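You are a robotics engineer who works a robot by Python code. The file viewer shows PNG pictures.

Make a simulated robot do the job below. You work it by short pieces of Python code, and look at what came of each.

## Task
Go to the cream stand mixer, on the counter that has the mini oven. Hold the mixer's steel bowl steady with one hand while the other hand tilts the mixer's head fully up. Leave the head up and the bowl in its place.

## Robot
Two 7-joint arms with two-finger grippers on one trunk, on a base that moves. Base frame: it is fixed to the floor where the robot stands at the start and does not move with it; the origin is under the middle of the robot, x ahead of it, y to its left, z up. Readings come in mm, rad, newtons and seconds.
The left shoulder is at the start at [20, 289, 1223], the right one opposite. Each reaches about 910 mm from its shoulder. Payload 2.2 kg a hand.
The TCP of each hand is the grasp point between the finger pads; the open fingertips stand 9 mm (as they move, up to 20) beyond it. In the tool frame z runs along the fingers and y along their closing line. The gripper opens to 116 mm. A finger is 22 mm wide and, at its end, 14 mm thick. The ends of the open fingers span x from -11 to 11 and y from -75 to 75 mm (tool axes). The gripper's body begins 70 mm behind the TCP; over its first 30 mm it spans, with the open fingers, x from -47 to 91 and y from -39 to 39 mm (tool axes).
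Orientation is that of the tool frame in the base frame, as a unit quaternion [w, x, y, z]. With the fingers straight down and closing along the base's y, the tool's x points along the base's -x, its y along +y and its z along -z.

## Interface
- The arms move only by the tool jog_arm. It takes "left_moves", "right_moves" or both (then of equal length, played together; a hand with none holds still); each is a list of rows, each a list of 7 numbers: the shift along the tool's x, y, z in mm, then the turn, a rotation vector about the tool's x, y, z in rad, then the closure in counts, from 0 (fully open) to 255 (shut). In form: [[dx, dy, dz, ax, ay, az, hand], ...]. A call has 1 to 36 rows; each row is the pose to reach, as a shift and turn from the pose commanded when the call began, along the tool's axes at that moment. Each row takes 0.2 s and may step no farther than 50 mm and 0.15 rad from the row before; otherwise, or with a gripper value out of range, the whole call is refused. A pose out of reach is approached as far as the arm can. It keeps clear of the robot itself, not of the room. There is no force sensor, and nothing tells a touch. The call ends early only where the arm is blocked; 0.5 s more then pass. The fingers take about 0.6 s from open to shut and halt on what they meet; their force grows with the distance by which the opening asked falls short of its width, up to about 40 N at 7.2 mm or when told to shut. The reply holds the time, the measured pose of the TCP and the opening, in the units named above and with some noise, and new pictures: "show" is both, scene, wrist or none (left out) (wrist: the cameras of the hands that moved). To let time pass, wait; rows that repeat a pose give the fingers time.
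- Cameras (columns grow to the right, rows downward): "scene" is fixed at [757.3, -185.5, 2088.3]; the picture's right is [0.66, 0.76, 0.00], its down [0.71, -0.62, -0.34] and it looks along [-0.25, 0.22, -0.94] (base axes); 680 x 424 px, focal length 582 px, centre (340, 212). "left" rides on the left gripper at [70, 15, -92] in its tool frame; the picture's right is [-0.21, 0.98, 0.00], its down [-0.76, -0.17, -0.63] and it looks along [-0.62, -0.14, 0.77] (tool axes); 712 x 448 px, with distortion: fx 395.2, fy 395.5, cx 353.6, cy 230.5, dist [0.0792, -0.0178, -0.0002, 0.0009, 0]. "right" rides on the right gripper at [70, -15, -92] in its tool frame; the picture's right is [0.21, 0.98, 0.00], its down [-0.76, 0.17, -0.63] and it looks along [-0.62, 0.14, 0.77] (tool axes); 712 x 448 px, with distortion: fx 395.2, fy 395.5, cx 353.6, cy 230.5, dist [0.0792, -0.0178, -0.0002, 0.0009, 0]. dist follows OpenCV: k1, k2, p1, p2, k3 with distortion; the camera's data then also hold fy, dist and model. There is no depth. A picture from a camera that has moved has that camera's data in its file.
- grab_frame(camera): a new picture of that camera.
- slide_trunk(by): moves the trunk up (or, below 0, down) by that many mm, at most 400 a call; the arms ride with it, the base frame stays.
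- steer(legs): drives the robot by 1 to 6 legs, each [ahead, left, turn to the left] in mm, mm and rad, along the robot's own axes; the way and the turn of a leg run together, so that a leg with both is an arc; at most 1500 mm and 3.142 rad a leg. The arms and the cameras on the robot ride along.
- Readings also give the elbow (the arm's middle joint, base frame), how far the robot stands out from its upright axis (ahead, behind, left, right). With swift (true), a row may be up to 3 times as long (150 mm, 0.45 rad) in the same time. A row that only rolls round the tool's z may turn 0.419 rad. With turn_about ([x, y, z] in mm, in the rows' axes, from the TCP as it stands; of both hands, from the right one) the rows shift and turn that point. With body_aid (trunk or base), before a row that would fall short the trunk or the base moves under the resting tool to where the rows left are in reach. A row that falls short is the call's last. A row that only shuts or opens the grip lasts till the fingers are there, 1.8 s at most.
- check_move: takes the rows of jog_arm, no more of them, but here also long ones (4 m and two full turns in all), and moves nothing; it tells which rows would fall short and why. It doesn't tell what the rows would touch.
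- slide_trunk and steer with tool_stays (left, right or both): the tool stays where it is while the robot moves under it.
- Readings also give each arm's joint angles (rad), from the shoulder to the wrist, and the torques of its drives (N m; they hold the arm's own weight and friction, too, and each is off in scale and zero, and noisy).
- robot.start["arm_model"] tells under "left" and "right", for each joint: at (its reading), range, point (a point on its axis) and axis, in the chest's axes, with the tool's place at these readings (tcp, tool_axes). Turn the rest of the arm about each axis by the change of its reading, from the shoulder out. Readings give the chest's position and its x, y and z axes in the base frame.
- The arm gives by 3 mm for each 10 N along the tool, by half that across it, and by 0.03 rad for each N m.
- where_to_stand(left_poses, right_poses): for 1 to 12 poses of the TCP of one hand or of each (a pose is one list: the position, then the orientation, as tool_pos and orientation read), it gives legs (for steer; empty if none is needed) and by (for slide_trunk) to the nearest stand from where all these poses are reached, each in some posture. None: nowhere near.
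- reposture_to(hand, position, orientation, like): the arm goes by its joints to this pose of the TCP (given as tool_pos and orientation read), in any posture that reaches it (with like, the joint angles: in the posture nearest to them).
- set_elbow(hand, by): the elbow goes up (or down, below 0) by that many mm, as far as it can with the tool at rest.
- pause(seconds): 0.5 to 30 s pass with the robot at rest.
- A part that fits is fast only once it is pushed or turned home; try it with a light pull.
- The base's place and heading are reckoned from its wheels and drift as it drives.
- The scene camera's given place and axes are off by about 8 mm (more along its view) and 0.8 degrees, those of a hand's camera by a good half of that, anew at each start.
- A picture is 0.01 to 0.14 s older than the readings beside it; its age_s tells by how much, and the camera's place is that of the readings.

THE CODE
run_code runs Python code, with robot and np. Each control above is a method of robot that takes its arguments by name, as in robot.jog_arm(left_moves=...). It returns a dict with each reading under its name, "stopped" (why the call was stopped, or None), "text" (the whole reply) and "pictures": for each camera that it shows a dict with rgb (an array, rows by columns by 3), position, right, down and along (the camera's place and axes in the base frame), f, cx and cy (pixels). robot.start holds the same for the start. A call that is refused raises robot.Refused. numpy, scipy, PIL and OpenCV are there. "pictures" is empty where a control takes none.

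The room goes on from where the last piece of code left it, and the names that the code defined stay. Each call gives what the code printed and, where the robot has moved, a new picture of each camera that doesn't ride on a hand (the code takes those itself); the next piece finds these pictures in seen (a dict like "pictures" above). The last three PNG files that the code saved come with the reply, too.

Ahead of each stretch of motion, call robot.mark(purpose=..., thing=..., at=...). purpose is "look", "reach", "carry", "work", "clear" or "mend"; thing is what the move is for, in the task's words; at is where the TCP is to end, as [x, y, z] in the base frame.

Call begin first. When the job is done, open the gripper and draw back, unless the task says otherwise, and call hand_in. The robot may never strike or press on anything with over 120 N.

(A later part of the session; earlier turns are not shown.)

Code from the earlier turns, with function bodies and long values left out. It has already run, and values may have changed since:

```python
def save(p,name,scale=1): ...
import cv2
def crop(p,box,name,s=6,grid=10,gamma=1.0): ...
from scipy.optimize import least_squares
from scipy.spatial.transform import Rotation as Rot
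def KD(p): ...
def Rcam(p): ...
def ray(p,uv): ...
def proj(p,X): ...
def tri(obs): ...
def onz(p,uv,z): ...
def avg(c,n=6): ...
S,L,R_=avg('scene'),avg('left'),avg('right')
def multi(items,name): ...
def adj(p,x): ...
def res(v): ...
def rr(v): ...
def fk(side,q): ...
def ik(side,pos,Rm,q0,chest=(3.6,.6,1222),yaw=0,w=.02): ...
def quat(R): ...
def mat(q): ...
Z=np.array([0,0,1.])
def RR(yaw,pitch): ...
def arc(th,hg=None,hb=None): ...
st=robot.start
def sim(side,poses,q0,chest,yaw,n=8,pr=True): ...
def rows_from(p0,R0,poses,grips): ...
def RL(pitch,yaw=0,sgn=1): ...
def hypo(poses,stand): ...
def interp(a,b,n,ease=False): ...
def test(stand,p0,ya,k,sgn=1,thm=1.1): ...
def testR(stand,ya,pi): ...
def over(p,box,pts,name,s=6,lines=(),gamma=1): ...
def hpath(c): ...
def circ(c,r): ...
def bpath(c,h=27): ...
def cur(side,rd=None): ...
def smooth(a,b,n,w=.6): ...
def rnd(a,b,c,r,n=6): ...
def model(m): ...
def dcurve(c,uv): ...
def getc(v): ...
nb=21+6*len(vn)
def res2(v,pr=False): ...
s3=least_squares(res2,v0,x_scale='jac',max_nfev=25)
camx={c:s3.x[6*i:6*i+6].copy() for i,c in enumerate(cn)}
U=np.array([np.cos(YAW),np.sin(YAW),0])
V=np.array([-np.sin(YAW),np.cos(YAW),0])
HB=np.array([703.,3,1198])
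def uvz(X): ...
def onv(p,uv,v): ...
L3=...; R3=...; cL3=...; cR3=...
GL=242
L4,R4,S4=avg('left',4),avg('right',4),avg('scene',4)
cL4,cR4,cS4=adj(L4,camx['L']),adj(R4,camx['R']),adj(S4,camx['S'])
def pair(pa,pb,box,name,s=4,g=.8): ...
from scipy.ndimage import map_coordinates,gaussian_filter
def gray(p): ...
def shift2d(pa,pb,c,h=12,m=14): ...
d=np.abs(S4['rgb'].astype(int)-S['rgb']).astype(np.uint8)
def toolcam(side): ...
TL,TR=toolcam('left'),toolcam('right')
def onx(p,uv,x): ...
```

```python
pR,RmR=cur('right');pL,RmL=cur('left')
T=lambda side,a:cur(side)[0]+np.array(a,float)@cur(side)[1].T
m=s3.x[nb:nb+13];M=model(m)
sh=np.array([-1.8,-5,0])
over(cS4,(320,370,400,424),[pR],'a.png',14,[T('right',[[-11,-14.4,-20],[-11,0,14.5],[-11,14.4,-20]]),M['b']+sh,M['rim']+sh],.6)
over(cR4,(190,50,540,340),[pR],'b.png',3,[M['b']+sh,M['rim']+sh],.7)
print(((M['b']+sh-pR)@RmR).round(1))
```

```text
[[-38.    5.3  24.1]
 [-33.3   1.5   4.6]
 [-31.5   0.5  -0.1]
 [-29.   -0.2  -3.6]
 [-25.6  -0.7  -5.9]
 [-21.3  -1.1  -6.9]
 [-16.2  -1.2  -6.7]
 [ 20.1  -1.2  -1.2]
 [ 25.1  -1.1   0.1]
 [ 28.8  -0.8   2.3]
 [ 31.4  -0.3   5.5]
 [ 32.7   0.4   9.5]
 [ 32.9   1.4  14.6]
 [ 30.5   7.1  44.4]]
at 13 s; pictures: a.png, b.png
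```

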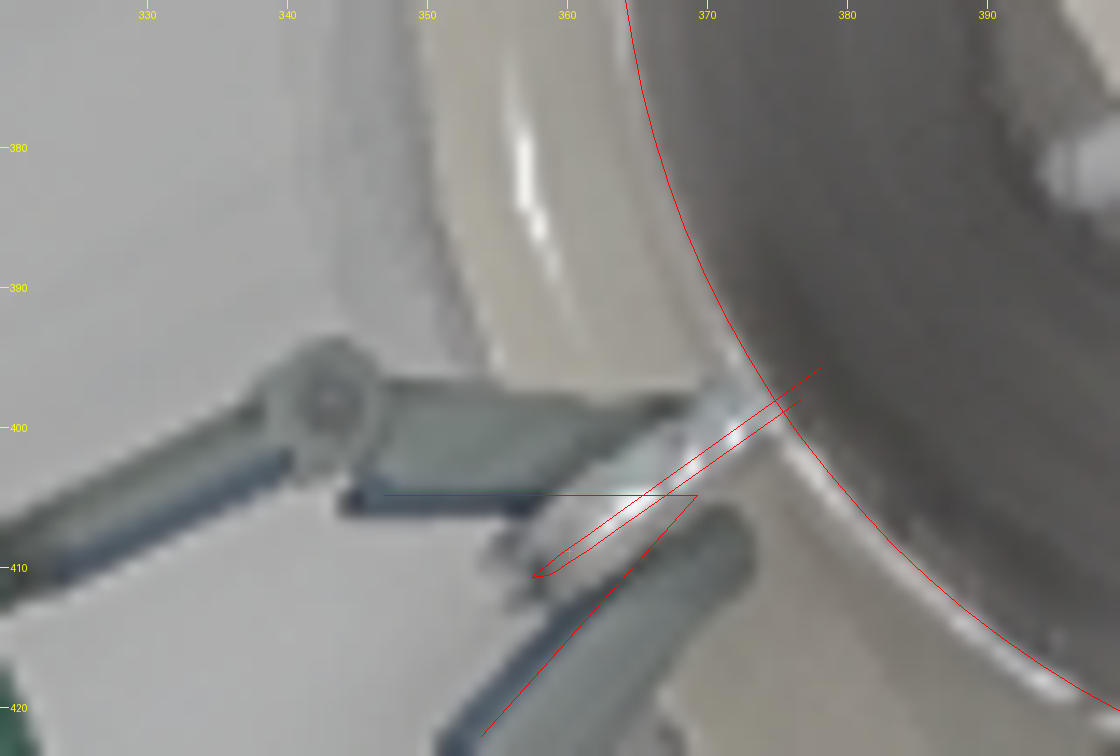

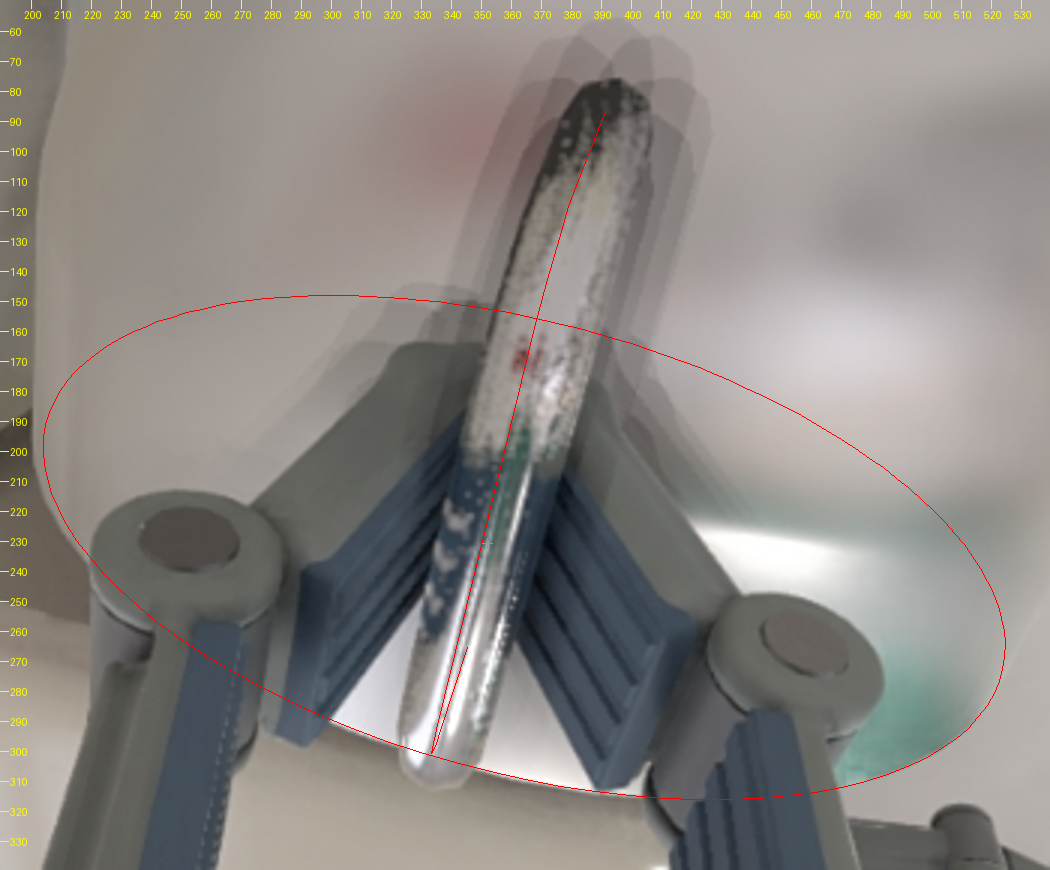

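```python
d=np.array([-32,3,-4.]);tgt=pR+RmR@d
robot.mark(purpose="mend",thing="mixer's steel bowl",at=[float(a) for a in tgt])
rows=[[0,0,0,0,0,0,205]]+[[*map(float,d*t),0,0,0,205] for t in(.3,.75,1)]+[[*map(float,d),0,0,0,255]]
last=robot.jog_arm(right_moves=rows);print(last['text'])
L5,R5,S5=avg('left',4),avg('right',4),avg('scene',4)
cL5,cR5,cS5=adj(L5,camx['L']),adj(R5,camx['R']),adj(S5,camx['S'])
over(cR5,(0,0,712,448),[cur('right')[0]],'a.png',2,[M['b']+sh,M['rim']+sh])
pair(S,S5,(330,280,440,424),'b.png',7)
```

```text
time: 15.6
left_tool_pos: [699.1, 3.0, 1198.1]
left_orientation: [0.497, 0.559, 0.496, 0.442]
left_grip_width: 5.1
left_joint angles: [2.349, -0.197, 0.442, 2.286, -2.693, -1.484, 1.381]
left_joint torques: [14.25, 2.84, 1.93, -0.41, -0.13, -0.21, 0.01]
left_elbow: [478.9, 106.9, 1554.1]
right_tool_pos: [781.5, -135.3, 1081.2]
right_orientation: [0.528, -0.444, 0.614, 0.384]
right_grip_width: 9.7
right_joint angles: [1.033, 0.456, 1.876, 1.297, -0.616, -0.572, -1.497]
right_joint torques: [21.37, -0.27, 10.3, 3.19, 0.67, 0.38, 0.14]
right_elbow: [435.4, -518.8, 1154.1]
right joints allow a turn about the tool's z of: [5.585, -1.745]
trunk travel left (down, up): [-467.0, 23.0]
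robot x, y, heading: [165.1, -65.0, -0.107]
stands out: [652.0, 313.0, 355.0, 504.0]
chest position: [170.5, -67.3, 1323.8]
chest axes: [[0.9945, -0.1048, -0.0042], [0.1048, 0.9945, 0.0012], [0.0041, -0.0016, 1.0]]
at 16 s; pictures: scene, a.png, b.png
```

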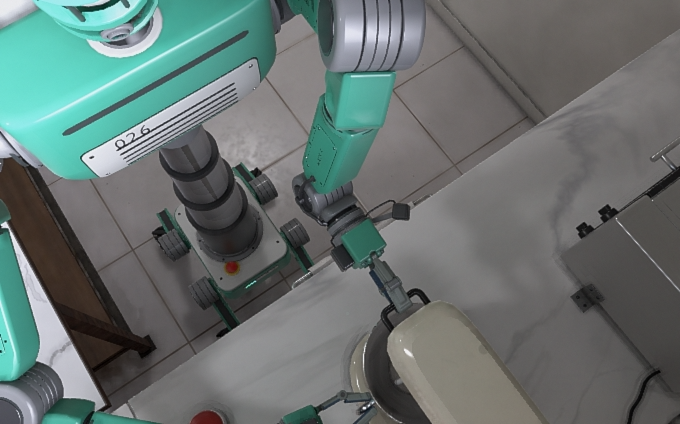

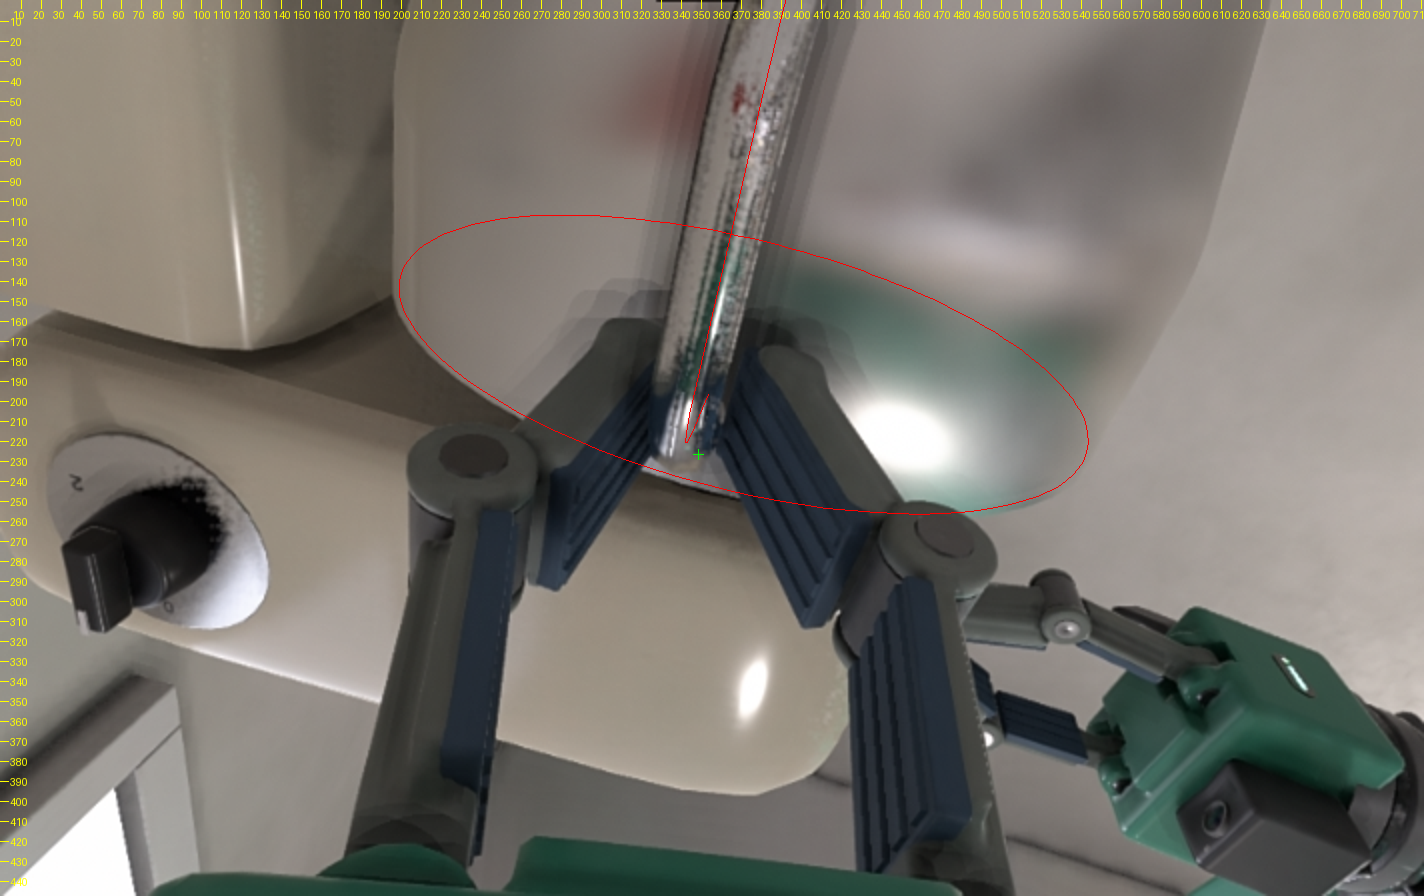

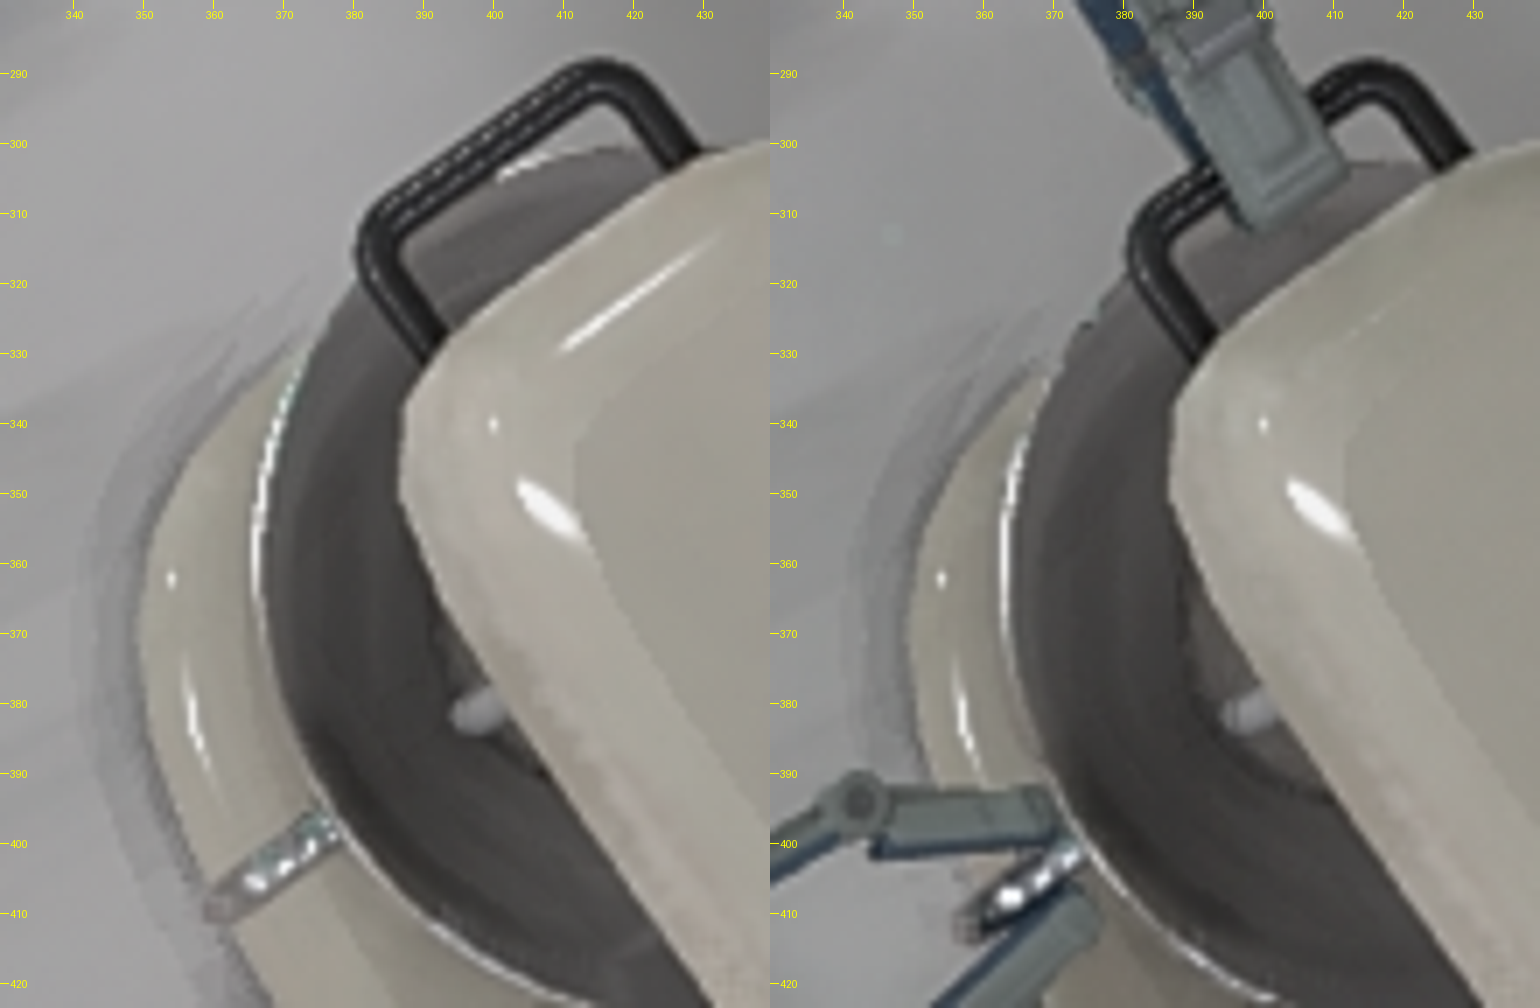

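```python
pR,RmR=cur('right');dw=np.array([1.1,5.5,0]);d=RmR.T@dw
robot.mark(purpose="mend",thing="mixer's steel bowl",at=[float(a) for a in pR+dw])
last=robot.jog_arm(right_moves=[[*map(float,d*t),0,0,0,255] for t in(.5,1)]);print(last['text'])
L6,R6,S6=avg('left',6),avg('right',6),avg('scene',6)
cL6,cR6,cS6=adj(L6,camx['L']),adj(R6,camx['R']),adj(S6,camx['S'])
pair(S,S6,(330,280,440,424),'b.png',7)
over(cR6,(0,0,712,448),[cur('right')[0]],'a.png',2,[M['b'],M['rim']])
base6=last
```

```text
time: 16.4
left_tool_pos: [699.1, 3.0, 1198.1]
left_orientation: [0.497, 0.559, 0.496, 0.442]
left_grip_width: 5.1
left_joint angles: [2.349, -0.197, 0.442, 2.286, -2.693, -1.484, 1.381]
left_joint torques: [13.64, 2.9, 2.04, -0.78, -0.31, -0.24, 0.0]
left_elbow: [478.9, 106.9, 1554.1]
right_tool_pos: [782.9, -132.3, 1081.8]
right_orientation: [0.528, -0.444, 0.614, 0.384]
right_grip_width: 9.7
right_joint angles: [1.038, 0.447, 1.871, 1.292, -0.618, -0.567, -1.496]
right_joint torques: [21.21, -1.42, 10.43, 2.5, 0.73, 0.31, 0.03]
right_elbow: [442.2, -515.2, 1159.3]
right joints allow a turn about the tool's z of: [5.585, -1.745]
trunk travel left (down, up): [-467.0, 23.0]
robot x, y, heading: [165.1, -65.0, -0.107]
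stands out: [652.0, 313.0, 354.0, 501.0]
chest position: [170.4, -67.5, 1323.8]
chest axes: [[0.9945, -0.1048, -0.0042], [0.1048, 0.9945, 0.0013], [0.004, -0.0017, 1.0]]
at 16 s; pictures: scene, b.png, a.png
```

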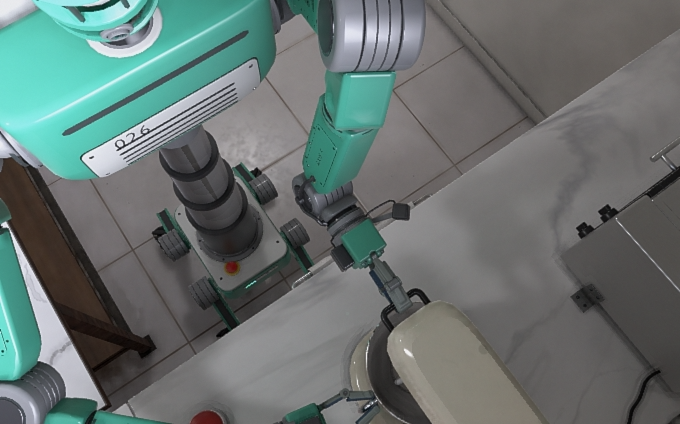

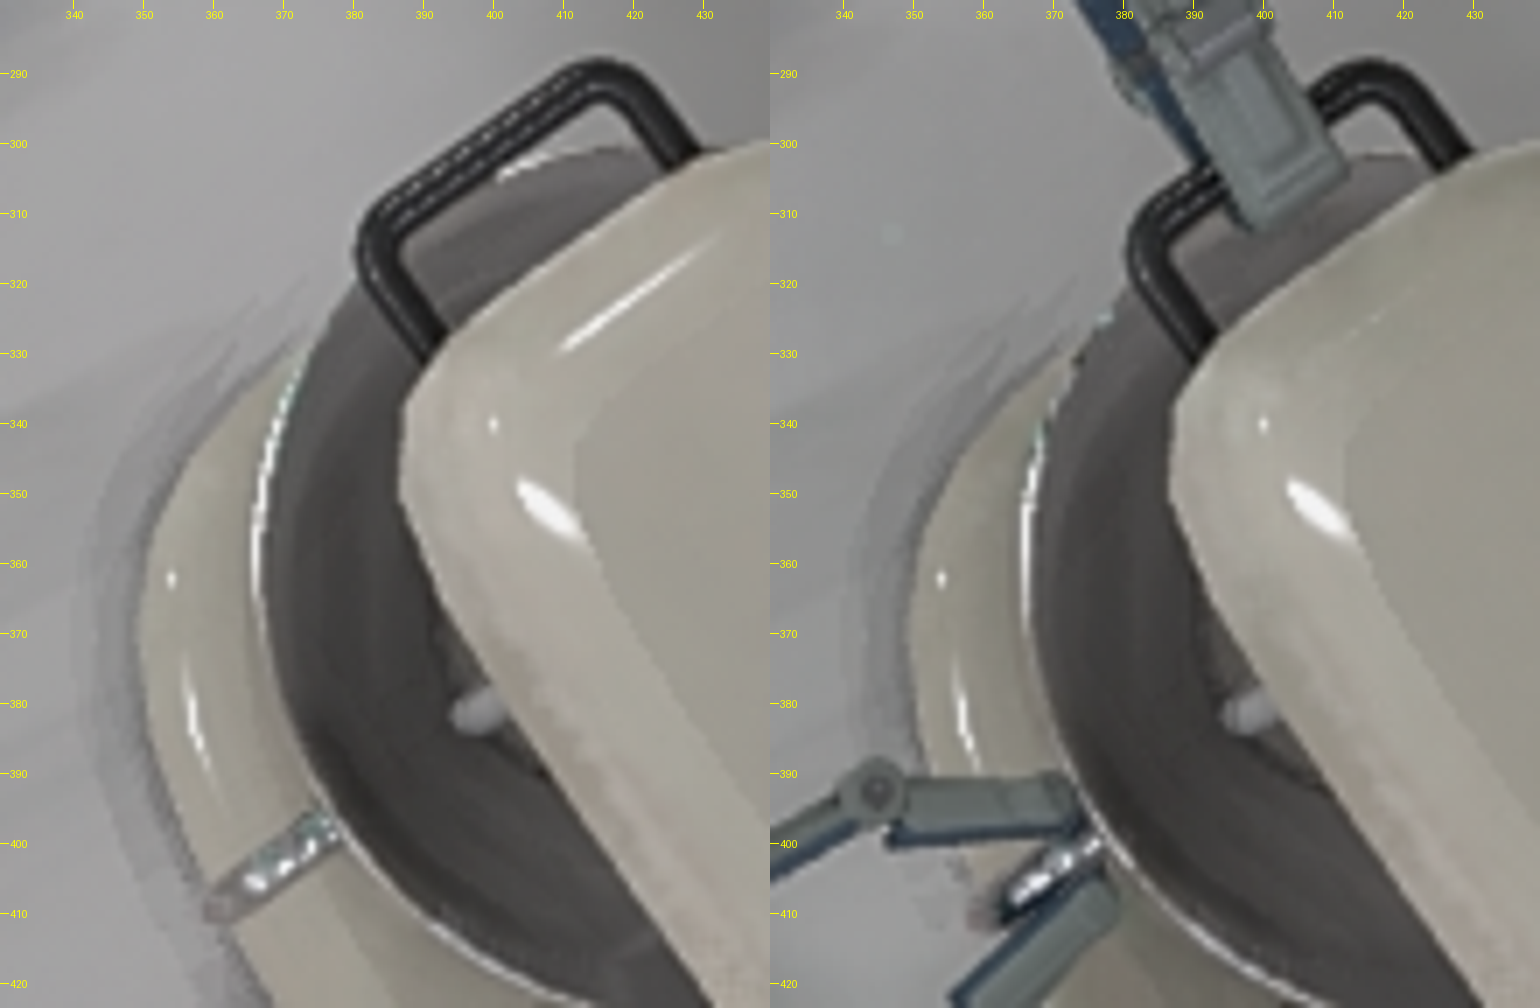

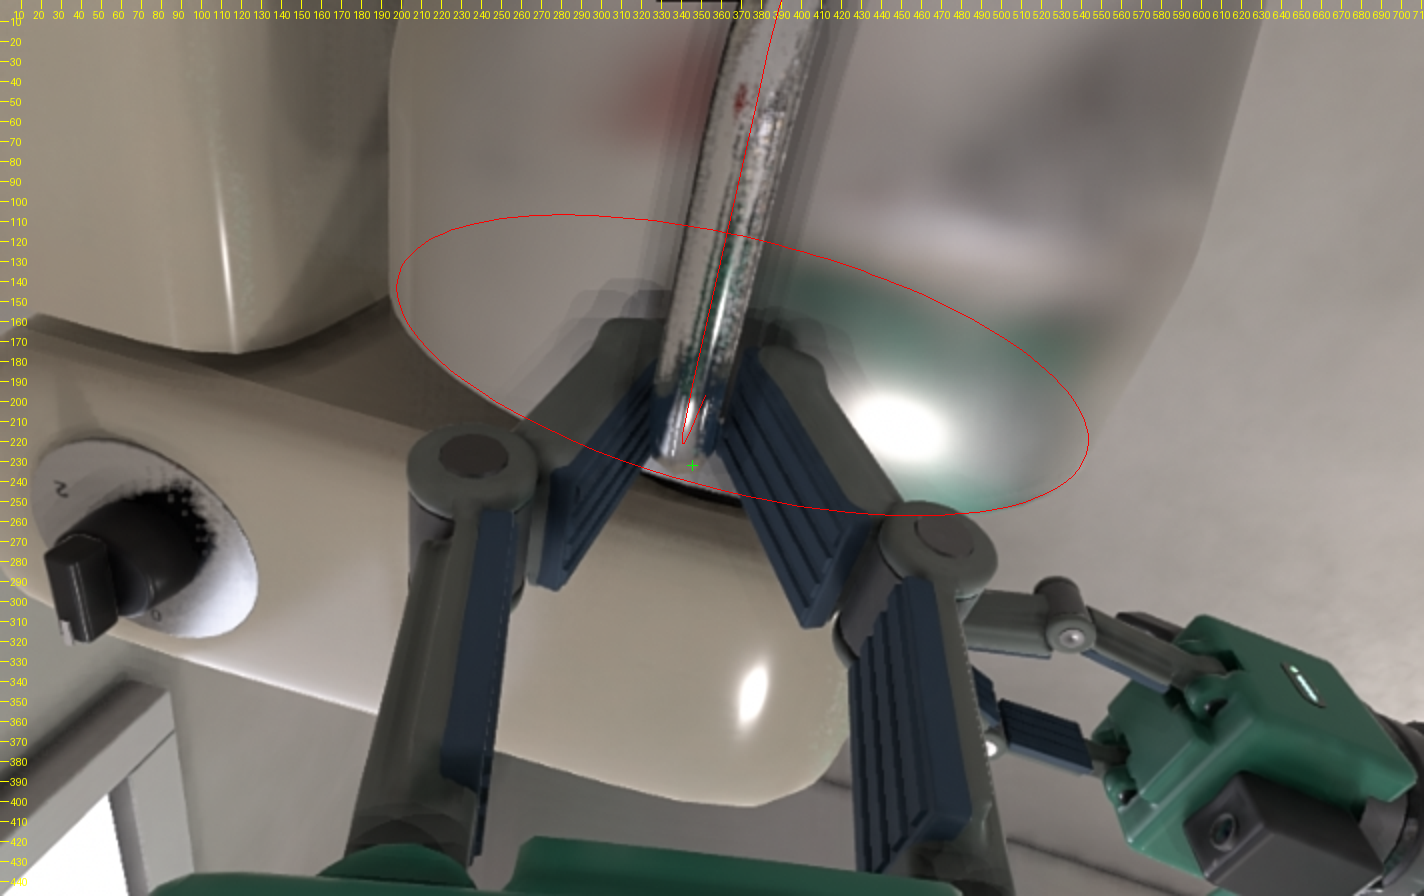

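```python
p0L,R0L=cur('left');cmdL=(p0L.copy(),R0L.copy())
offL=R0L.T@(HB-p0L);print('bar in tool',offL)
HG=HB+U*275-Z*43;KP=.85
def poseL(th,bias=2.,hg=None):
    hg=HG if hg is None else hg
    b=arc(th,hg,HB);R=Rot.from_rotvec(V*th*KP).as_matrix()@R0L
    rad=(hg-b)/np.linalg.norm(hg-b)
    return b+rad*bias-R@offL,R
ths=np.linspace(0,1.15,24)[1:]
print(robot.check_move(left_moves=rows_from(*cmdL,[poseL(t) for t in ths],[GL]*23))['text'])
def tilt(ths,biases=None):
    global cmdL,last
    ps=[poseL(t,2. if biases is None else biases[i]) for i,t in enumerate(ths)]
    robot.mark(purpose="work",thing="mixer's head",at=[float(a) for a in ps[-1][0]])
    last=robot.jog_arm(left_moves=rows_from(*cmdL,ps,[GL]*len(ps)));print(last['text'])
    cmdL=ps[-1];p,R=cur('left')
    print('cmd',cmdL[0],'err in tool',R.T@(p-cmdL[0]),Rot.from_matrix(cmdL[1].T@R).as_rotvec())
def shots(n=5):
    return adj(avg('left',n),camx['L']),adj(avg('right',n),camx['R']),adj(avg('scene',n),camx['S'])
tilt([.025,.07,.12,.17,.2],[1,2,2,2,2])
cL7,cR7,cS7=shots();rd7=last
save(cL7,'a.png',2);save(cR7,'b.png',2);pair(cS6,cS7,(340,270,540,424),'c.png',4)
```

```text
bar in tool [0.46  0.349 3.858]
every row is in reach
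time: 18.0
left_tool_pos: [714.6, 1.2, 1251.2]
left_orientation: [0.448, 0.599, 0.532, 0.397]
left_grip_width: 5.2
left_joint angles: [2.569, -0.073, 0.501, 2.272, -2.59, -1.096, 1.211]
left_joint torques: [18.35, 3.86, 2.1, -7.82, -0.73, -2.69, 0.07]
left_elbow: [427.0, 155.8, 1612.3]
right_tool_pos: [784.0, -131.2, 1082.2]
right_orientation: [0.528, -0.444, 0.613, 0.385]
right_grip_width: 9.7
right_joint angles: [1.037, 0.445, 1.873, 1.292, -0.616, -0.569, -1.496]
right_joint torques: [21.45, -0.22, 10.54, 2.61, 0.61, 0.5, 0.1]
right_elbow: [438.9, -512.5, 1158.0]
left joints allow a turn about the tool's z of: [0.698, -2.793]
trunk travel left (down, up): [-467.0, 23.0]
robot x, y, heading: [165.1, -65.0, -0.107]
stands out: [653.0, 313.0, 348.0, 501.0]
chest position: [173.0, -67.0, 1323.8]
chest axes: [[0.9945, -0.1048, -0.0053], [0.1048, 0.9945, 0.0014], [0.0051, -0.002, 1.0]]
cmd [ 714.965    1.151 1251.835] err in tool [ 0.006 -0.714 -0.173] [ 0.001 -0.001 -0.002]
at 18 s; pictures: scene, a.png, b.png, c.png
```

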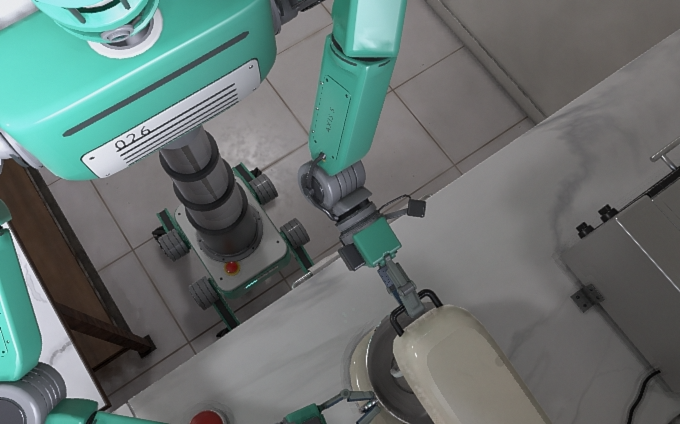

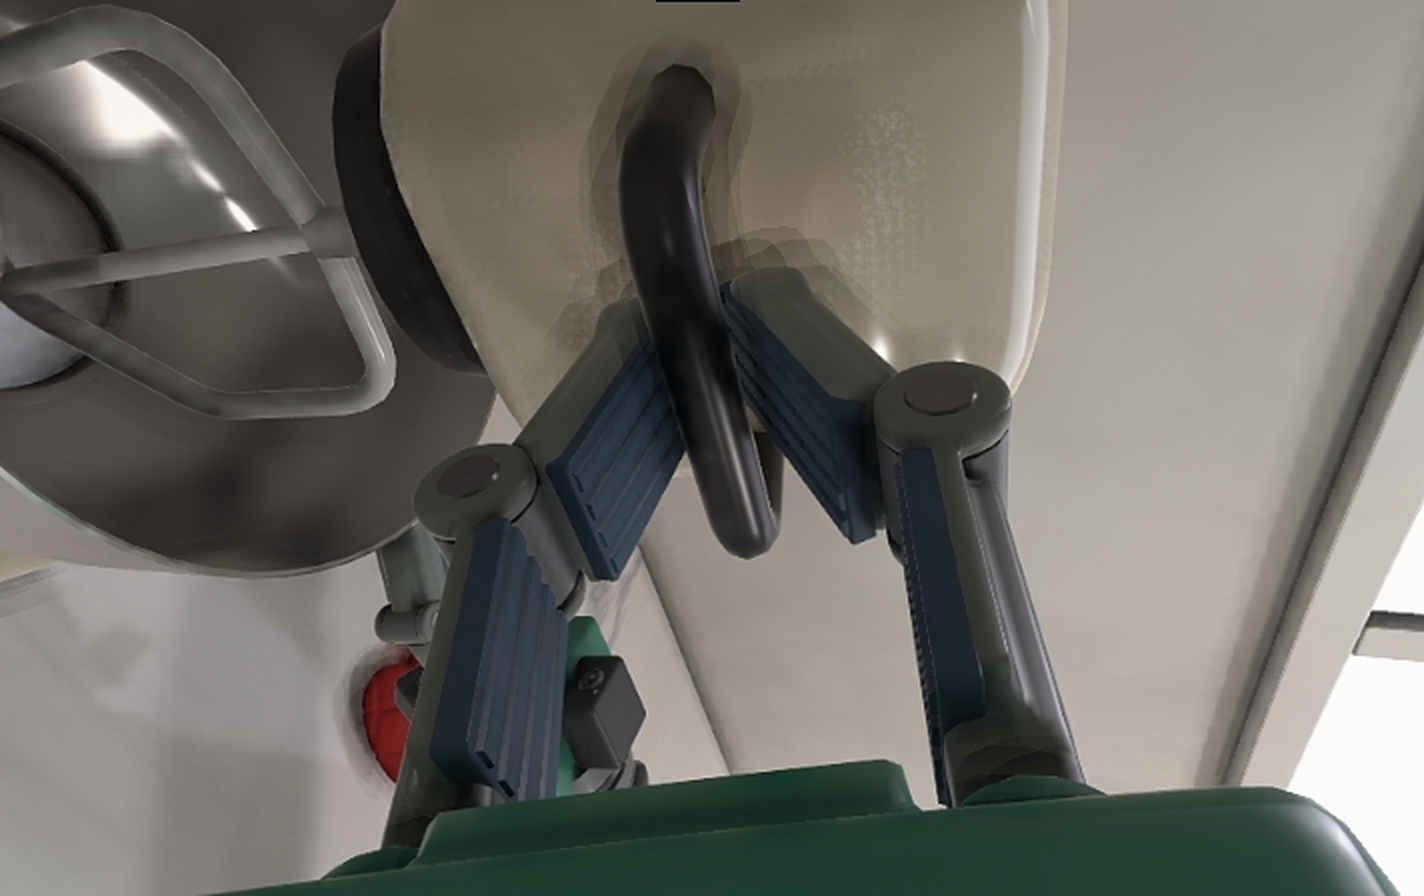

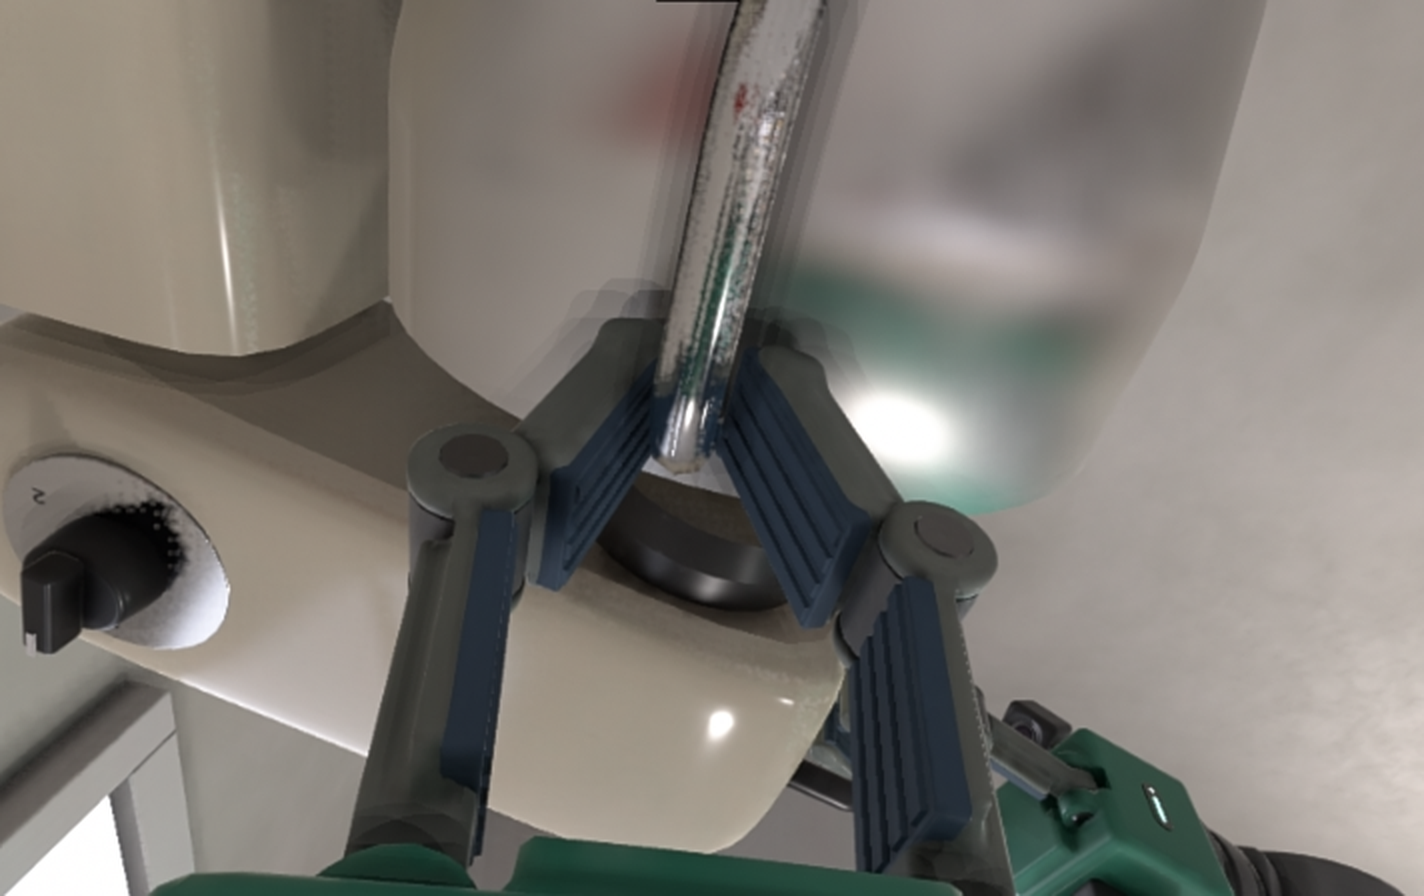

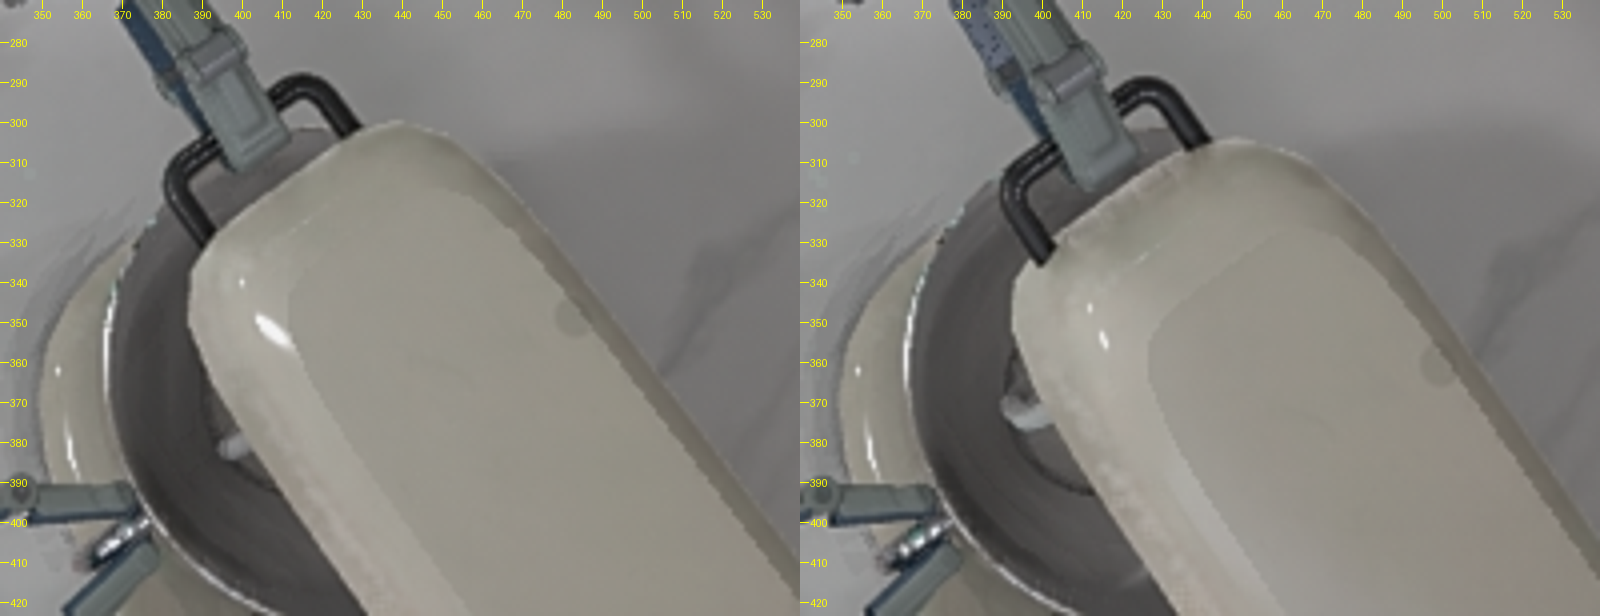

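```python
print('static R',[shift2d(cR6,cR7,c,10,6) for c in[(110,168),(190,142),(75,345),(110,130)]])
multi([(cR6,(0,205,140,335),6,.8),(cR7,(0,205,140,335),6,.8)],'a.png')
multi([(cL6,(130,10,420,300),3,.6),(cL7,(130,10,420,300),3,.6)],'b.png')
print('L',[shift2d(cL6,cL7,c,9,10) for c in[(162,115),(190,190),(115,200),(343,36),(378,268)]])
print('S',[shift2d(cS6,cS7,c,7,22) for c in[(482,349),(415,292),(384,315)]])
print('R',[shift2d(cR6,cR7,c,7,22) for c in[(31,244),(33,314),(79,307)]])
```

```text
static R [(array([0.603, 1.593]), np.float32(0.97554654)), (array([0.099, 2.201]), np.float32(0.9150754)), (array([-1.533,  2.27 ]), np.float32(0.96135616)), (array([-0.005, -1.808]), np.float32(0.99900633))]
L [(array([ 2.336, -1.041]), np.float32(0.45985124)), (array([-4.212,  1.562]), np.float32(0.9388577)), (array([-1.638, -8.18 ]), np.float32(0.4610755)), (array([-3.462,  1.619]), np.float32(0.9849184)), (array([-3.613,  3.734]), np.float32(0.98193055))]
S [(array([16.936, 12.605]), np.float32(0.9878689)), (array([10.795,  0.871]), np.float32(0.98131967)), (array([9.003, 2.376]), np.float32(0.9070787))]
R [(array([-11.382,   3.757]), np.float32(0.94750285)), (array([-17.508,   5.969]), np.float32(0.9675497)), (array([-7.483,  1.677]), np.float32(0.90679306))]
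at 18 s; pictures: a.png, b.png
```

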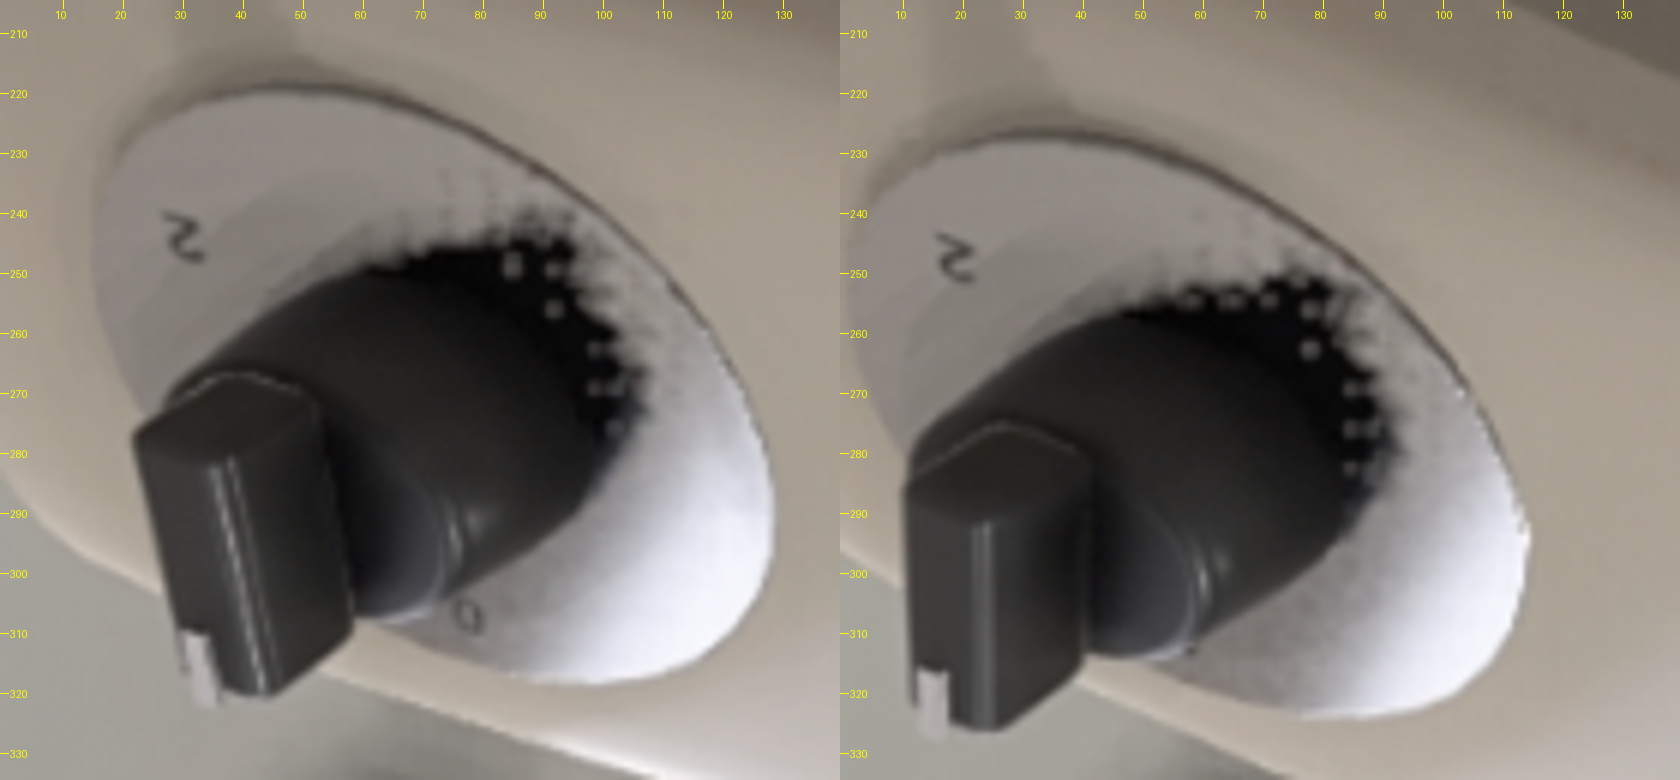

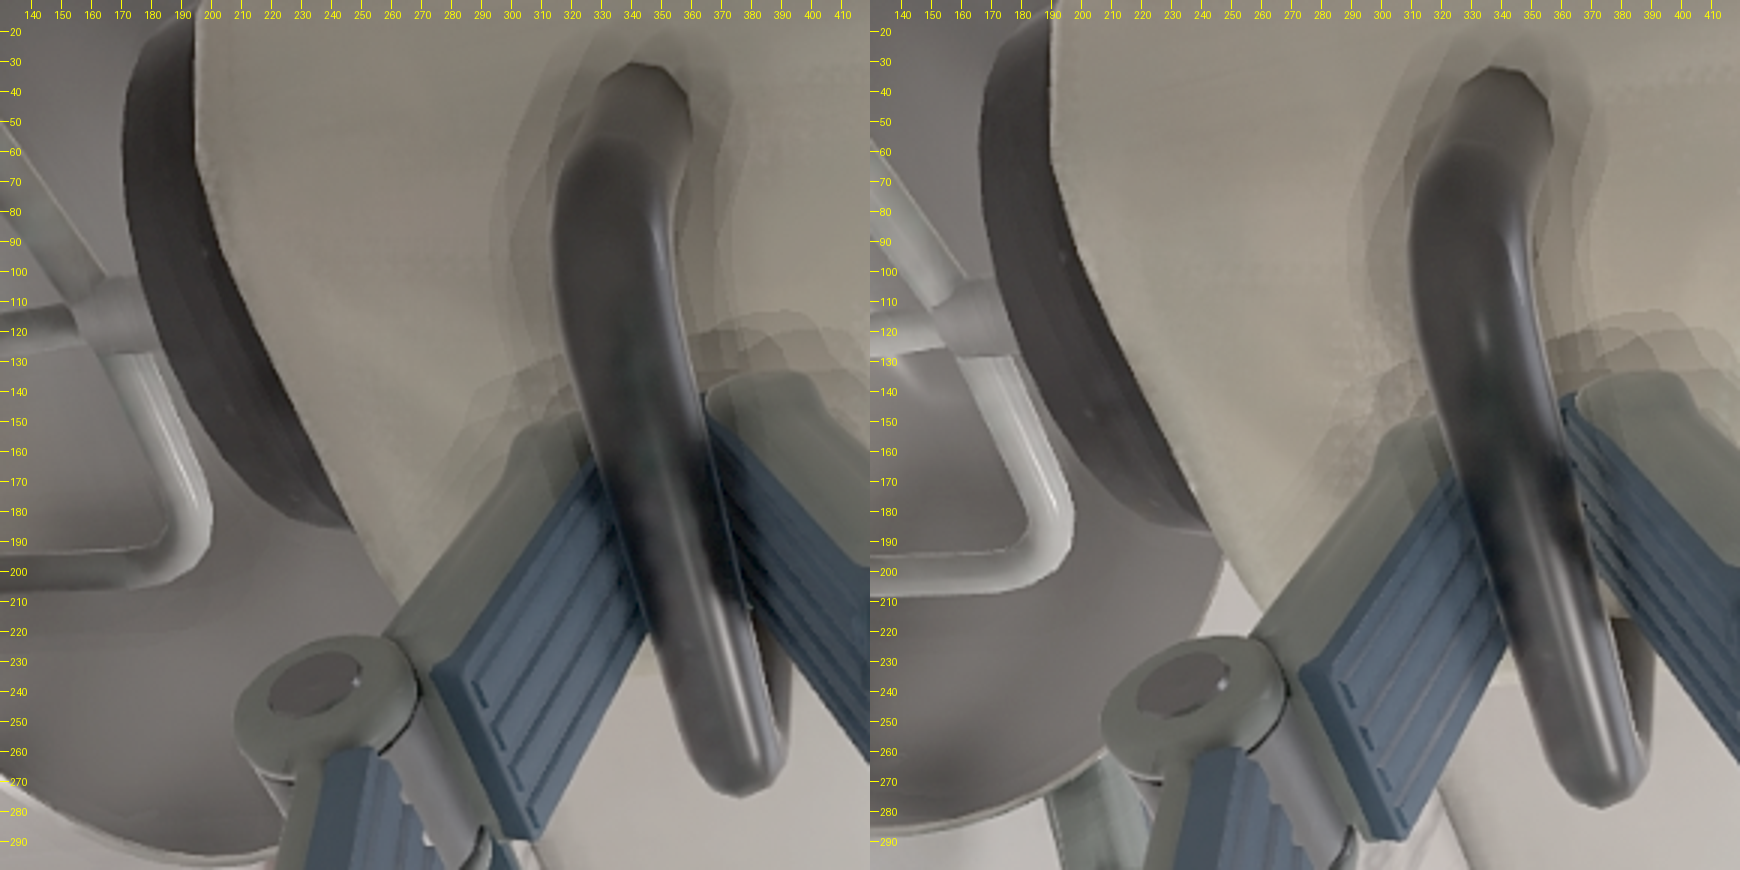

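```python
def onu(p,uv,u):
    o,d=ray(p,uv);return o+d*(u-(o-HB)@U)/(d@U)
# head-fixed points (closed state) with the camera that saw them
F={'two':('R',onv(cR6,(30.5,244),-60)),'mark':('R',onv(cR6,(33,314),-85.3)),
   'spot':('S',onz(cS6,(482,349),1258)),'cL':('S',onz(cS6,(415,292),1198)),'cR':('S',onz(cS6,(384,315),1198)),
   'root':('L',onv(cL6,(343,36),34)),'bend':('L',onv(cL6,(378,268),-33)),'beat':('L',onu(cL6,(162,115),96)),'beat2':('L',onv(cL6,(190,190),-45))}
print({k:uvz(x).round(0) for k,(c,x) in F.items()})
ref={'R':cR6,'S':cS6,'L':cL6}
base_uv={k:proj(ref[c],x)[0] for k,(c,x) in F.items()}
frames=[({'R':cR6,'S':cS6,'L':cL7},{'two':(-11.4-.3,3.76-1.9),'mark':(-17.5-.3,6-1.9),'spot':(16.9,12.6),'cL':(10.8,.9),'cR':(9,2.4),'root':(-3.5,1.6),'bend':(-3.6,3.7),'beat':(-4.2,.7),'beat2':(-4.2,1.56)})]
def fit_h(frames,th0):
    def f(v):
        hg=HB+U*v[0]+Z*(v[1]-HB[2]);r=[]
        for i,(C,o) in enumerate(frames):
            th=v[2+7*i];dx=v[3+7*i:9+7*i];r.append(dx/[1,1,1,.003,.003,.003])
            for k,dd in o.items():
                c,x=F[k];cam=adj(C[c],dx) if c=='L' else C[c]
                r.append((proj(cam,arc(th,hg,x))[0]-base_uv[k]-dd)/.6)
        return np.concatenate(r)
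    s=least_squares(f,np.r_[300,1140,np.concatenate([np.r_[t,np.zeros(6)] for t in th0])],x_scale='jac')
    print('hinge',s.x[:2],'theta',s.x[2::7],'sd',np.sqrt(np.diag(np.linalg.inv(s.jac.T@s.jac)))[:3],'cost',s.cost);print(s.fun.round(1))
    return s
sh_=fit_h(frames,[.17])
```

```text
{'two': array([ 273.,  -60., 1183.]), 'mark': array([ 253.,  -85., 1207.]), 'spot': array([ 122.,   42., 1258.]), 'cL': array([   3.,   28., 1198.]), 'cR': array([   4.,  -31., 1198.]), 'root': array([  41.,   34., 1195.]), 'bend': array([   0.,  -33., 1197.]), 'beat': array([  96.,    0., 1076.]), 'beat2': array([  90.,  -45., 1071.])}
hinge [ 298.915 1143.694] theta [0.175] sd [2.079 1.609 0.002] cost 3.798628765413021
[-0.1  1.  -0.2 -0.1 -0.1 -0.5  0.9  0.6 -1.6 -0.3 -0.8 -0.7  0.2  0.1  0.2  0.  -0.4  0.2  0.5  0.2 -0.5  0.2  0.5 -0.5]
at 18 s; pictures: none, as the robot has not moved
```

```python
HG=HB+U*300+Z*(1143-HB[2])
def rebase(th):
    global th_b,R_b,off_b
    th_b=th;R_b=cmdL[1].copy();off_b=R_b.T@(arc(th,HG,HB)-cmdL[0]);print('bar in commanded tool',off_b)
rebase(.175)
def poseL(th,bias=0.):
    b=arc(th,HG,HB);R=Rot.from_rotvec(V*(th-th_b)*KP).as_matrix()@R_b
    rad=(HG-b)/np.linalg.norm(HG-b)
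    return b+rad*bias-R@off_b,R
KP=.8
ths=np.linspace(.175,1.2,24)[1:]
print(robot.check_move(left_moves=rows_from(*cmdL,[poseL(t) for t in ths],[GL]*23))['text'])
ths=[.21,.27,.34,.41,.48,.55,.61,.66,.70]
tilt(ths,np.linspace(0,1,len(ths)))
cL8,cR8,cS8=shots();rd8=last
save(cL8,'a.png',2);save(cR8,'b.png',2);pair(cS6,cS8,(340,270,560,424),'c.png',4)
```

```text
bar in commanded tool [ 0.455 -1.763  2.664]
left hand would fall short: row 22, 23 (row 22: the arm is stretched; short by 14.0 mm and 0.035 rad; no clear posture reaches the last pose from here; it does with the base 200.0 mm ahead and 0.0 to the left; it does with the tool turned by [-0.07, -0.524, 0.0] rad about the base axes; with body_aid the robot looks for a place from which the rows are in reach)
time: 20.1
left_tool_pos: [808.5, -9.9, 1379.5]
left_orientation: [0.314, 0.678, 0.605, 0.276]
left_grip_width: 5.2
left_joint angles: [2.712, 0.028, 0.489, 1.677, -1.194, -0.504, -0.311]
left_joint torques: [19.3, 3.87, 2.31, -14.31, -1.36, 1.07, 0.09]
left_elbow: [390.3, 200.6, 1644.0]
right_tool_pos: [782.8, -130.1, 1081.8]
right_orientation: [0.529, -0.443, 0.614, 0.384]
right_grip_width: 9.7
right_joint angles: [1.038, 0.447, 1.871, 1.293, -0.618, -0.567, -1.494]
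right_joint torques: [21.34, -1.16, 10.87, 2.54, 0.73, 0.5, 0.04]
right_elbow: [437.2, -512.8, 1158.1]
left joints allow a turn about the tool's z of: [2.793, -3.316]
trunk travel left (down, up): [-467.0, 23.0]
robot x, y, heading: [165.0, -65.0, -0.107]
stands out: [657.0, 312.0, 355.0, 500.0]
chest position: [172.0, -66.0, 1321.4]
chest axes: [[0.9945, -0.1048, -0.005], [0.1048, 0.9945, 0.0007], [0.0049, -0.0012, 1.0]]
cmd [ 807.968   -9.686 1380.631] err in tool [-0.145 -0.499  1.156] [ 0.002 -0.002 -0.006]
at 20 s; pictures: scene, a.png, b.png, c.png
```

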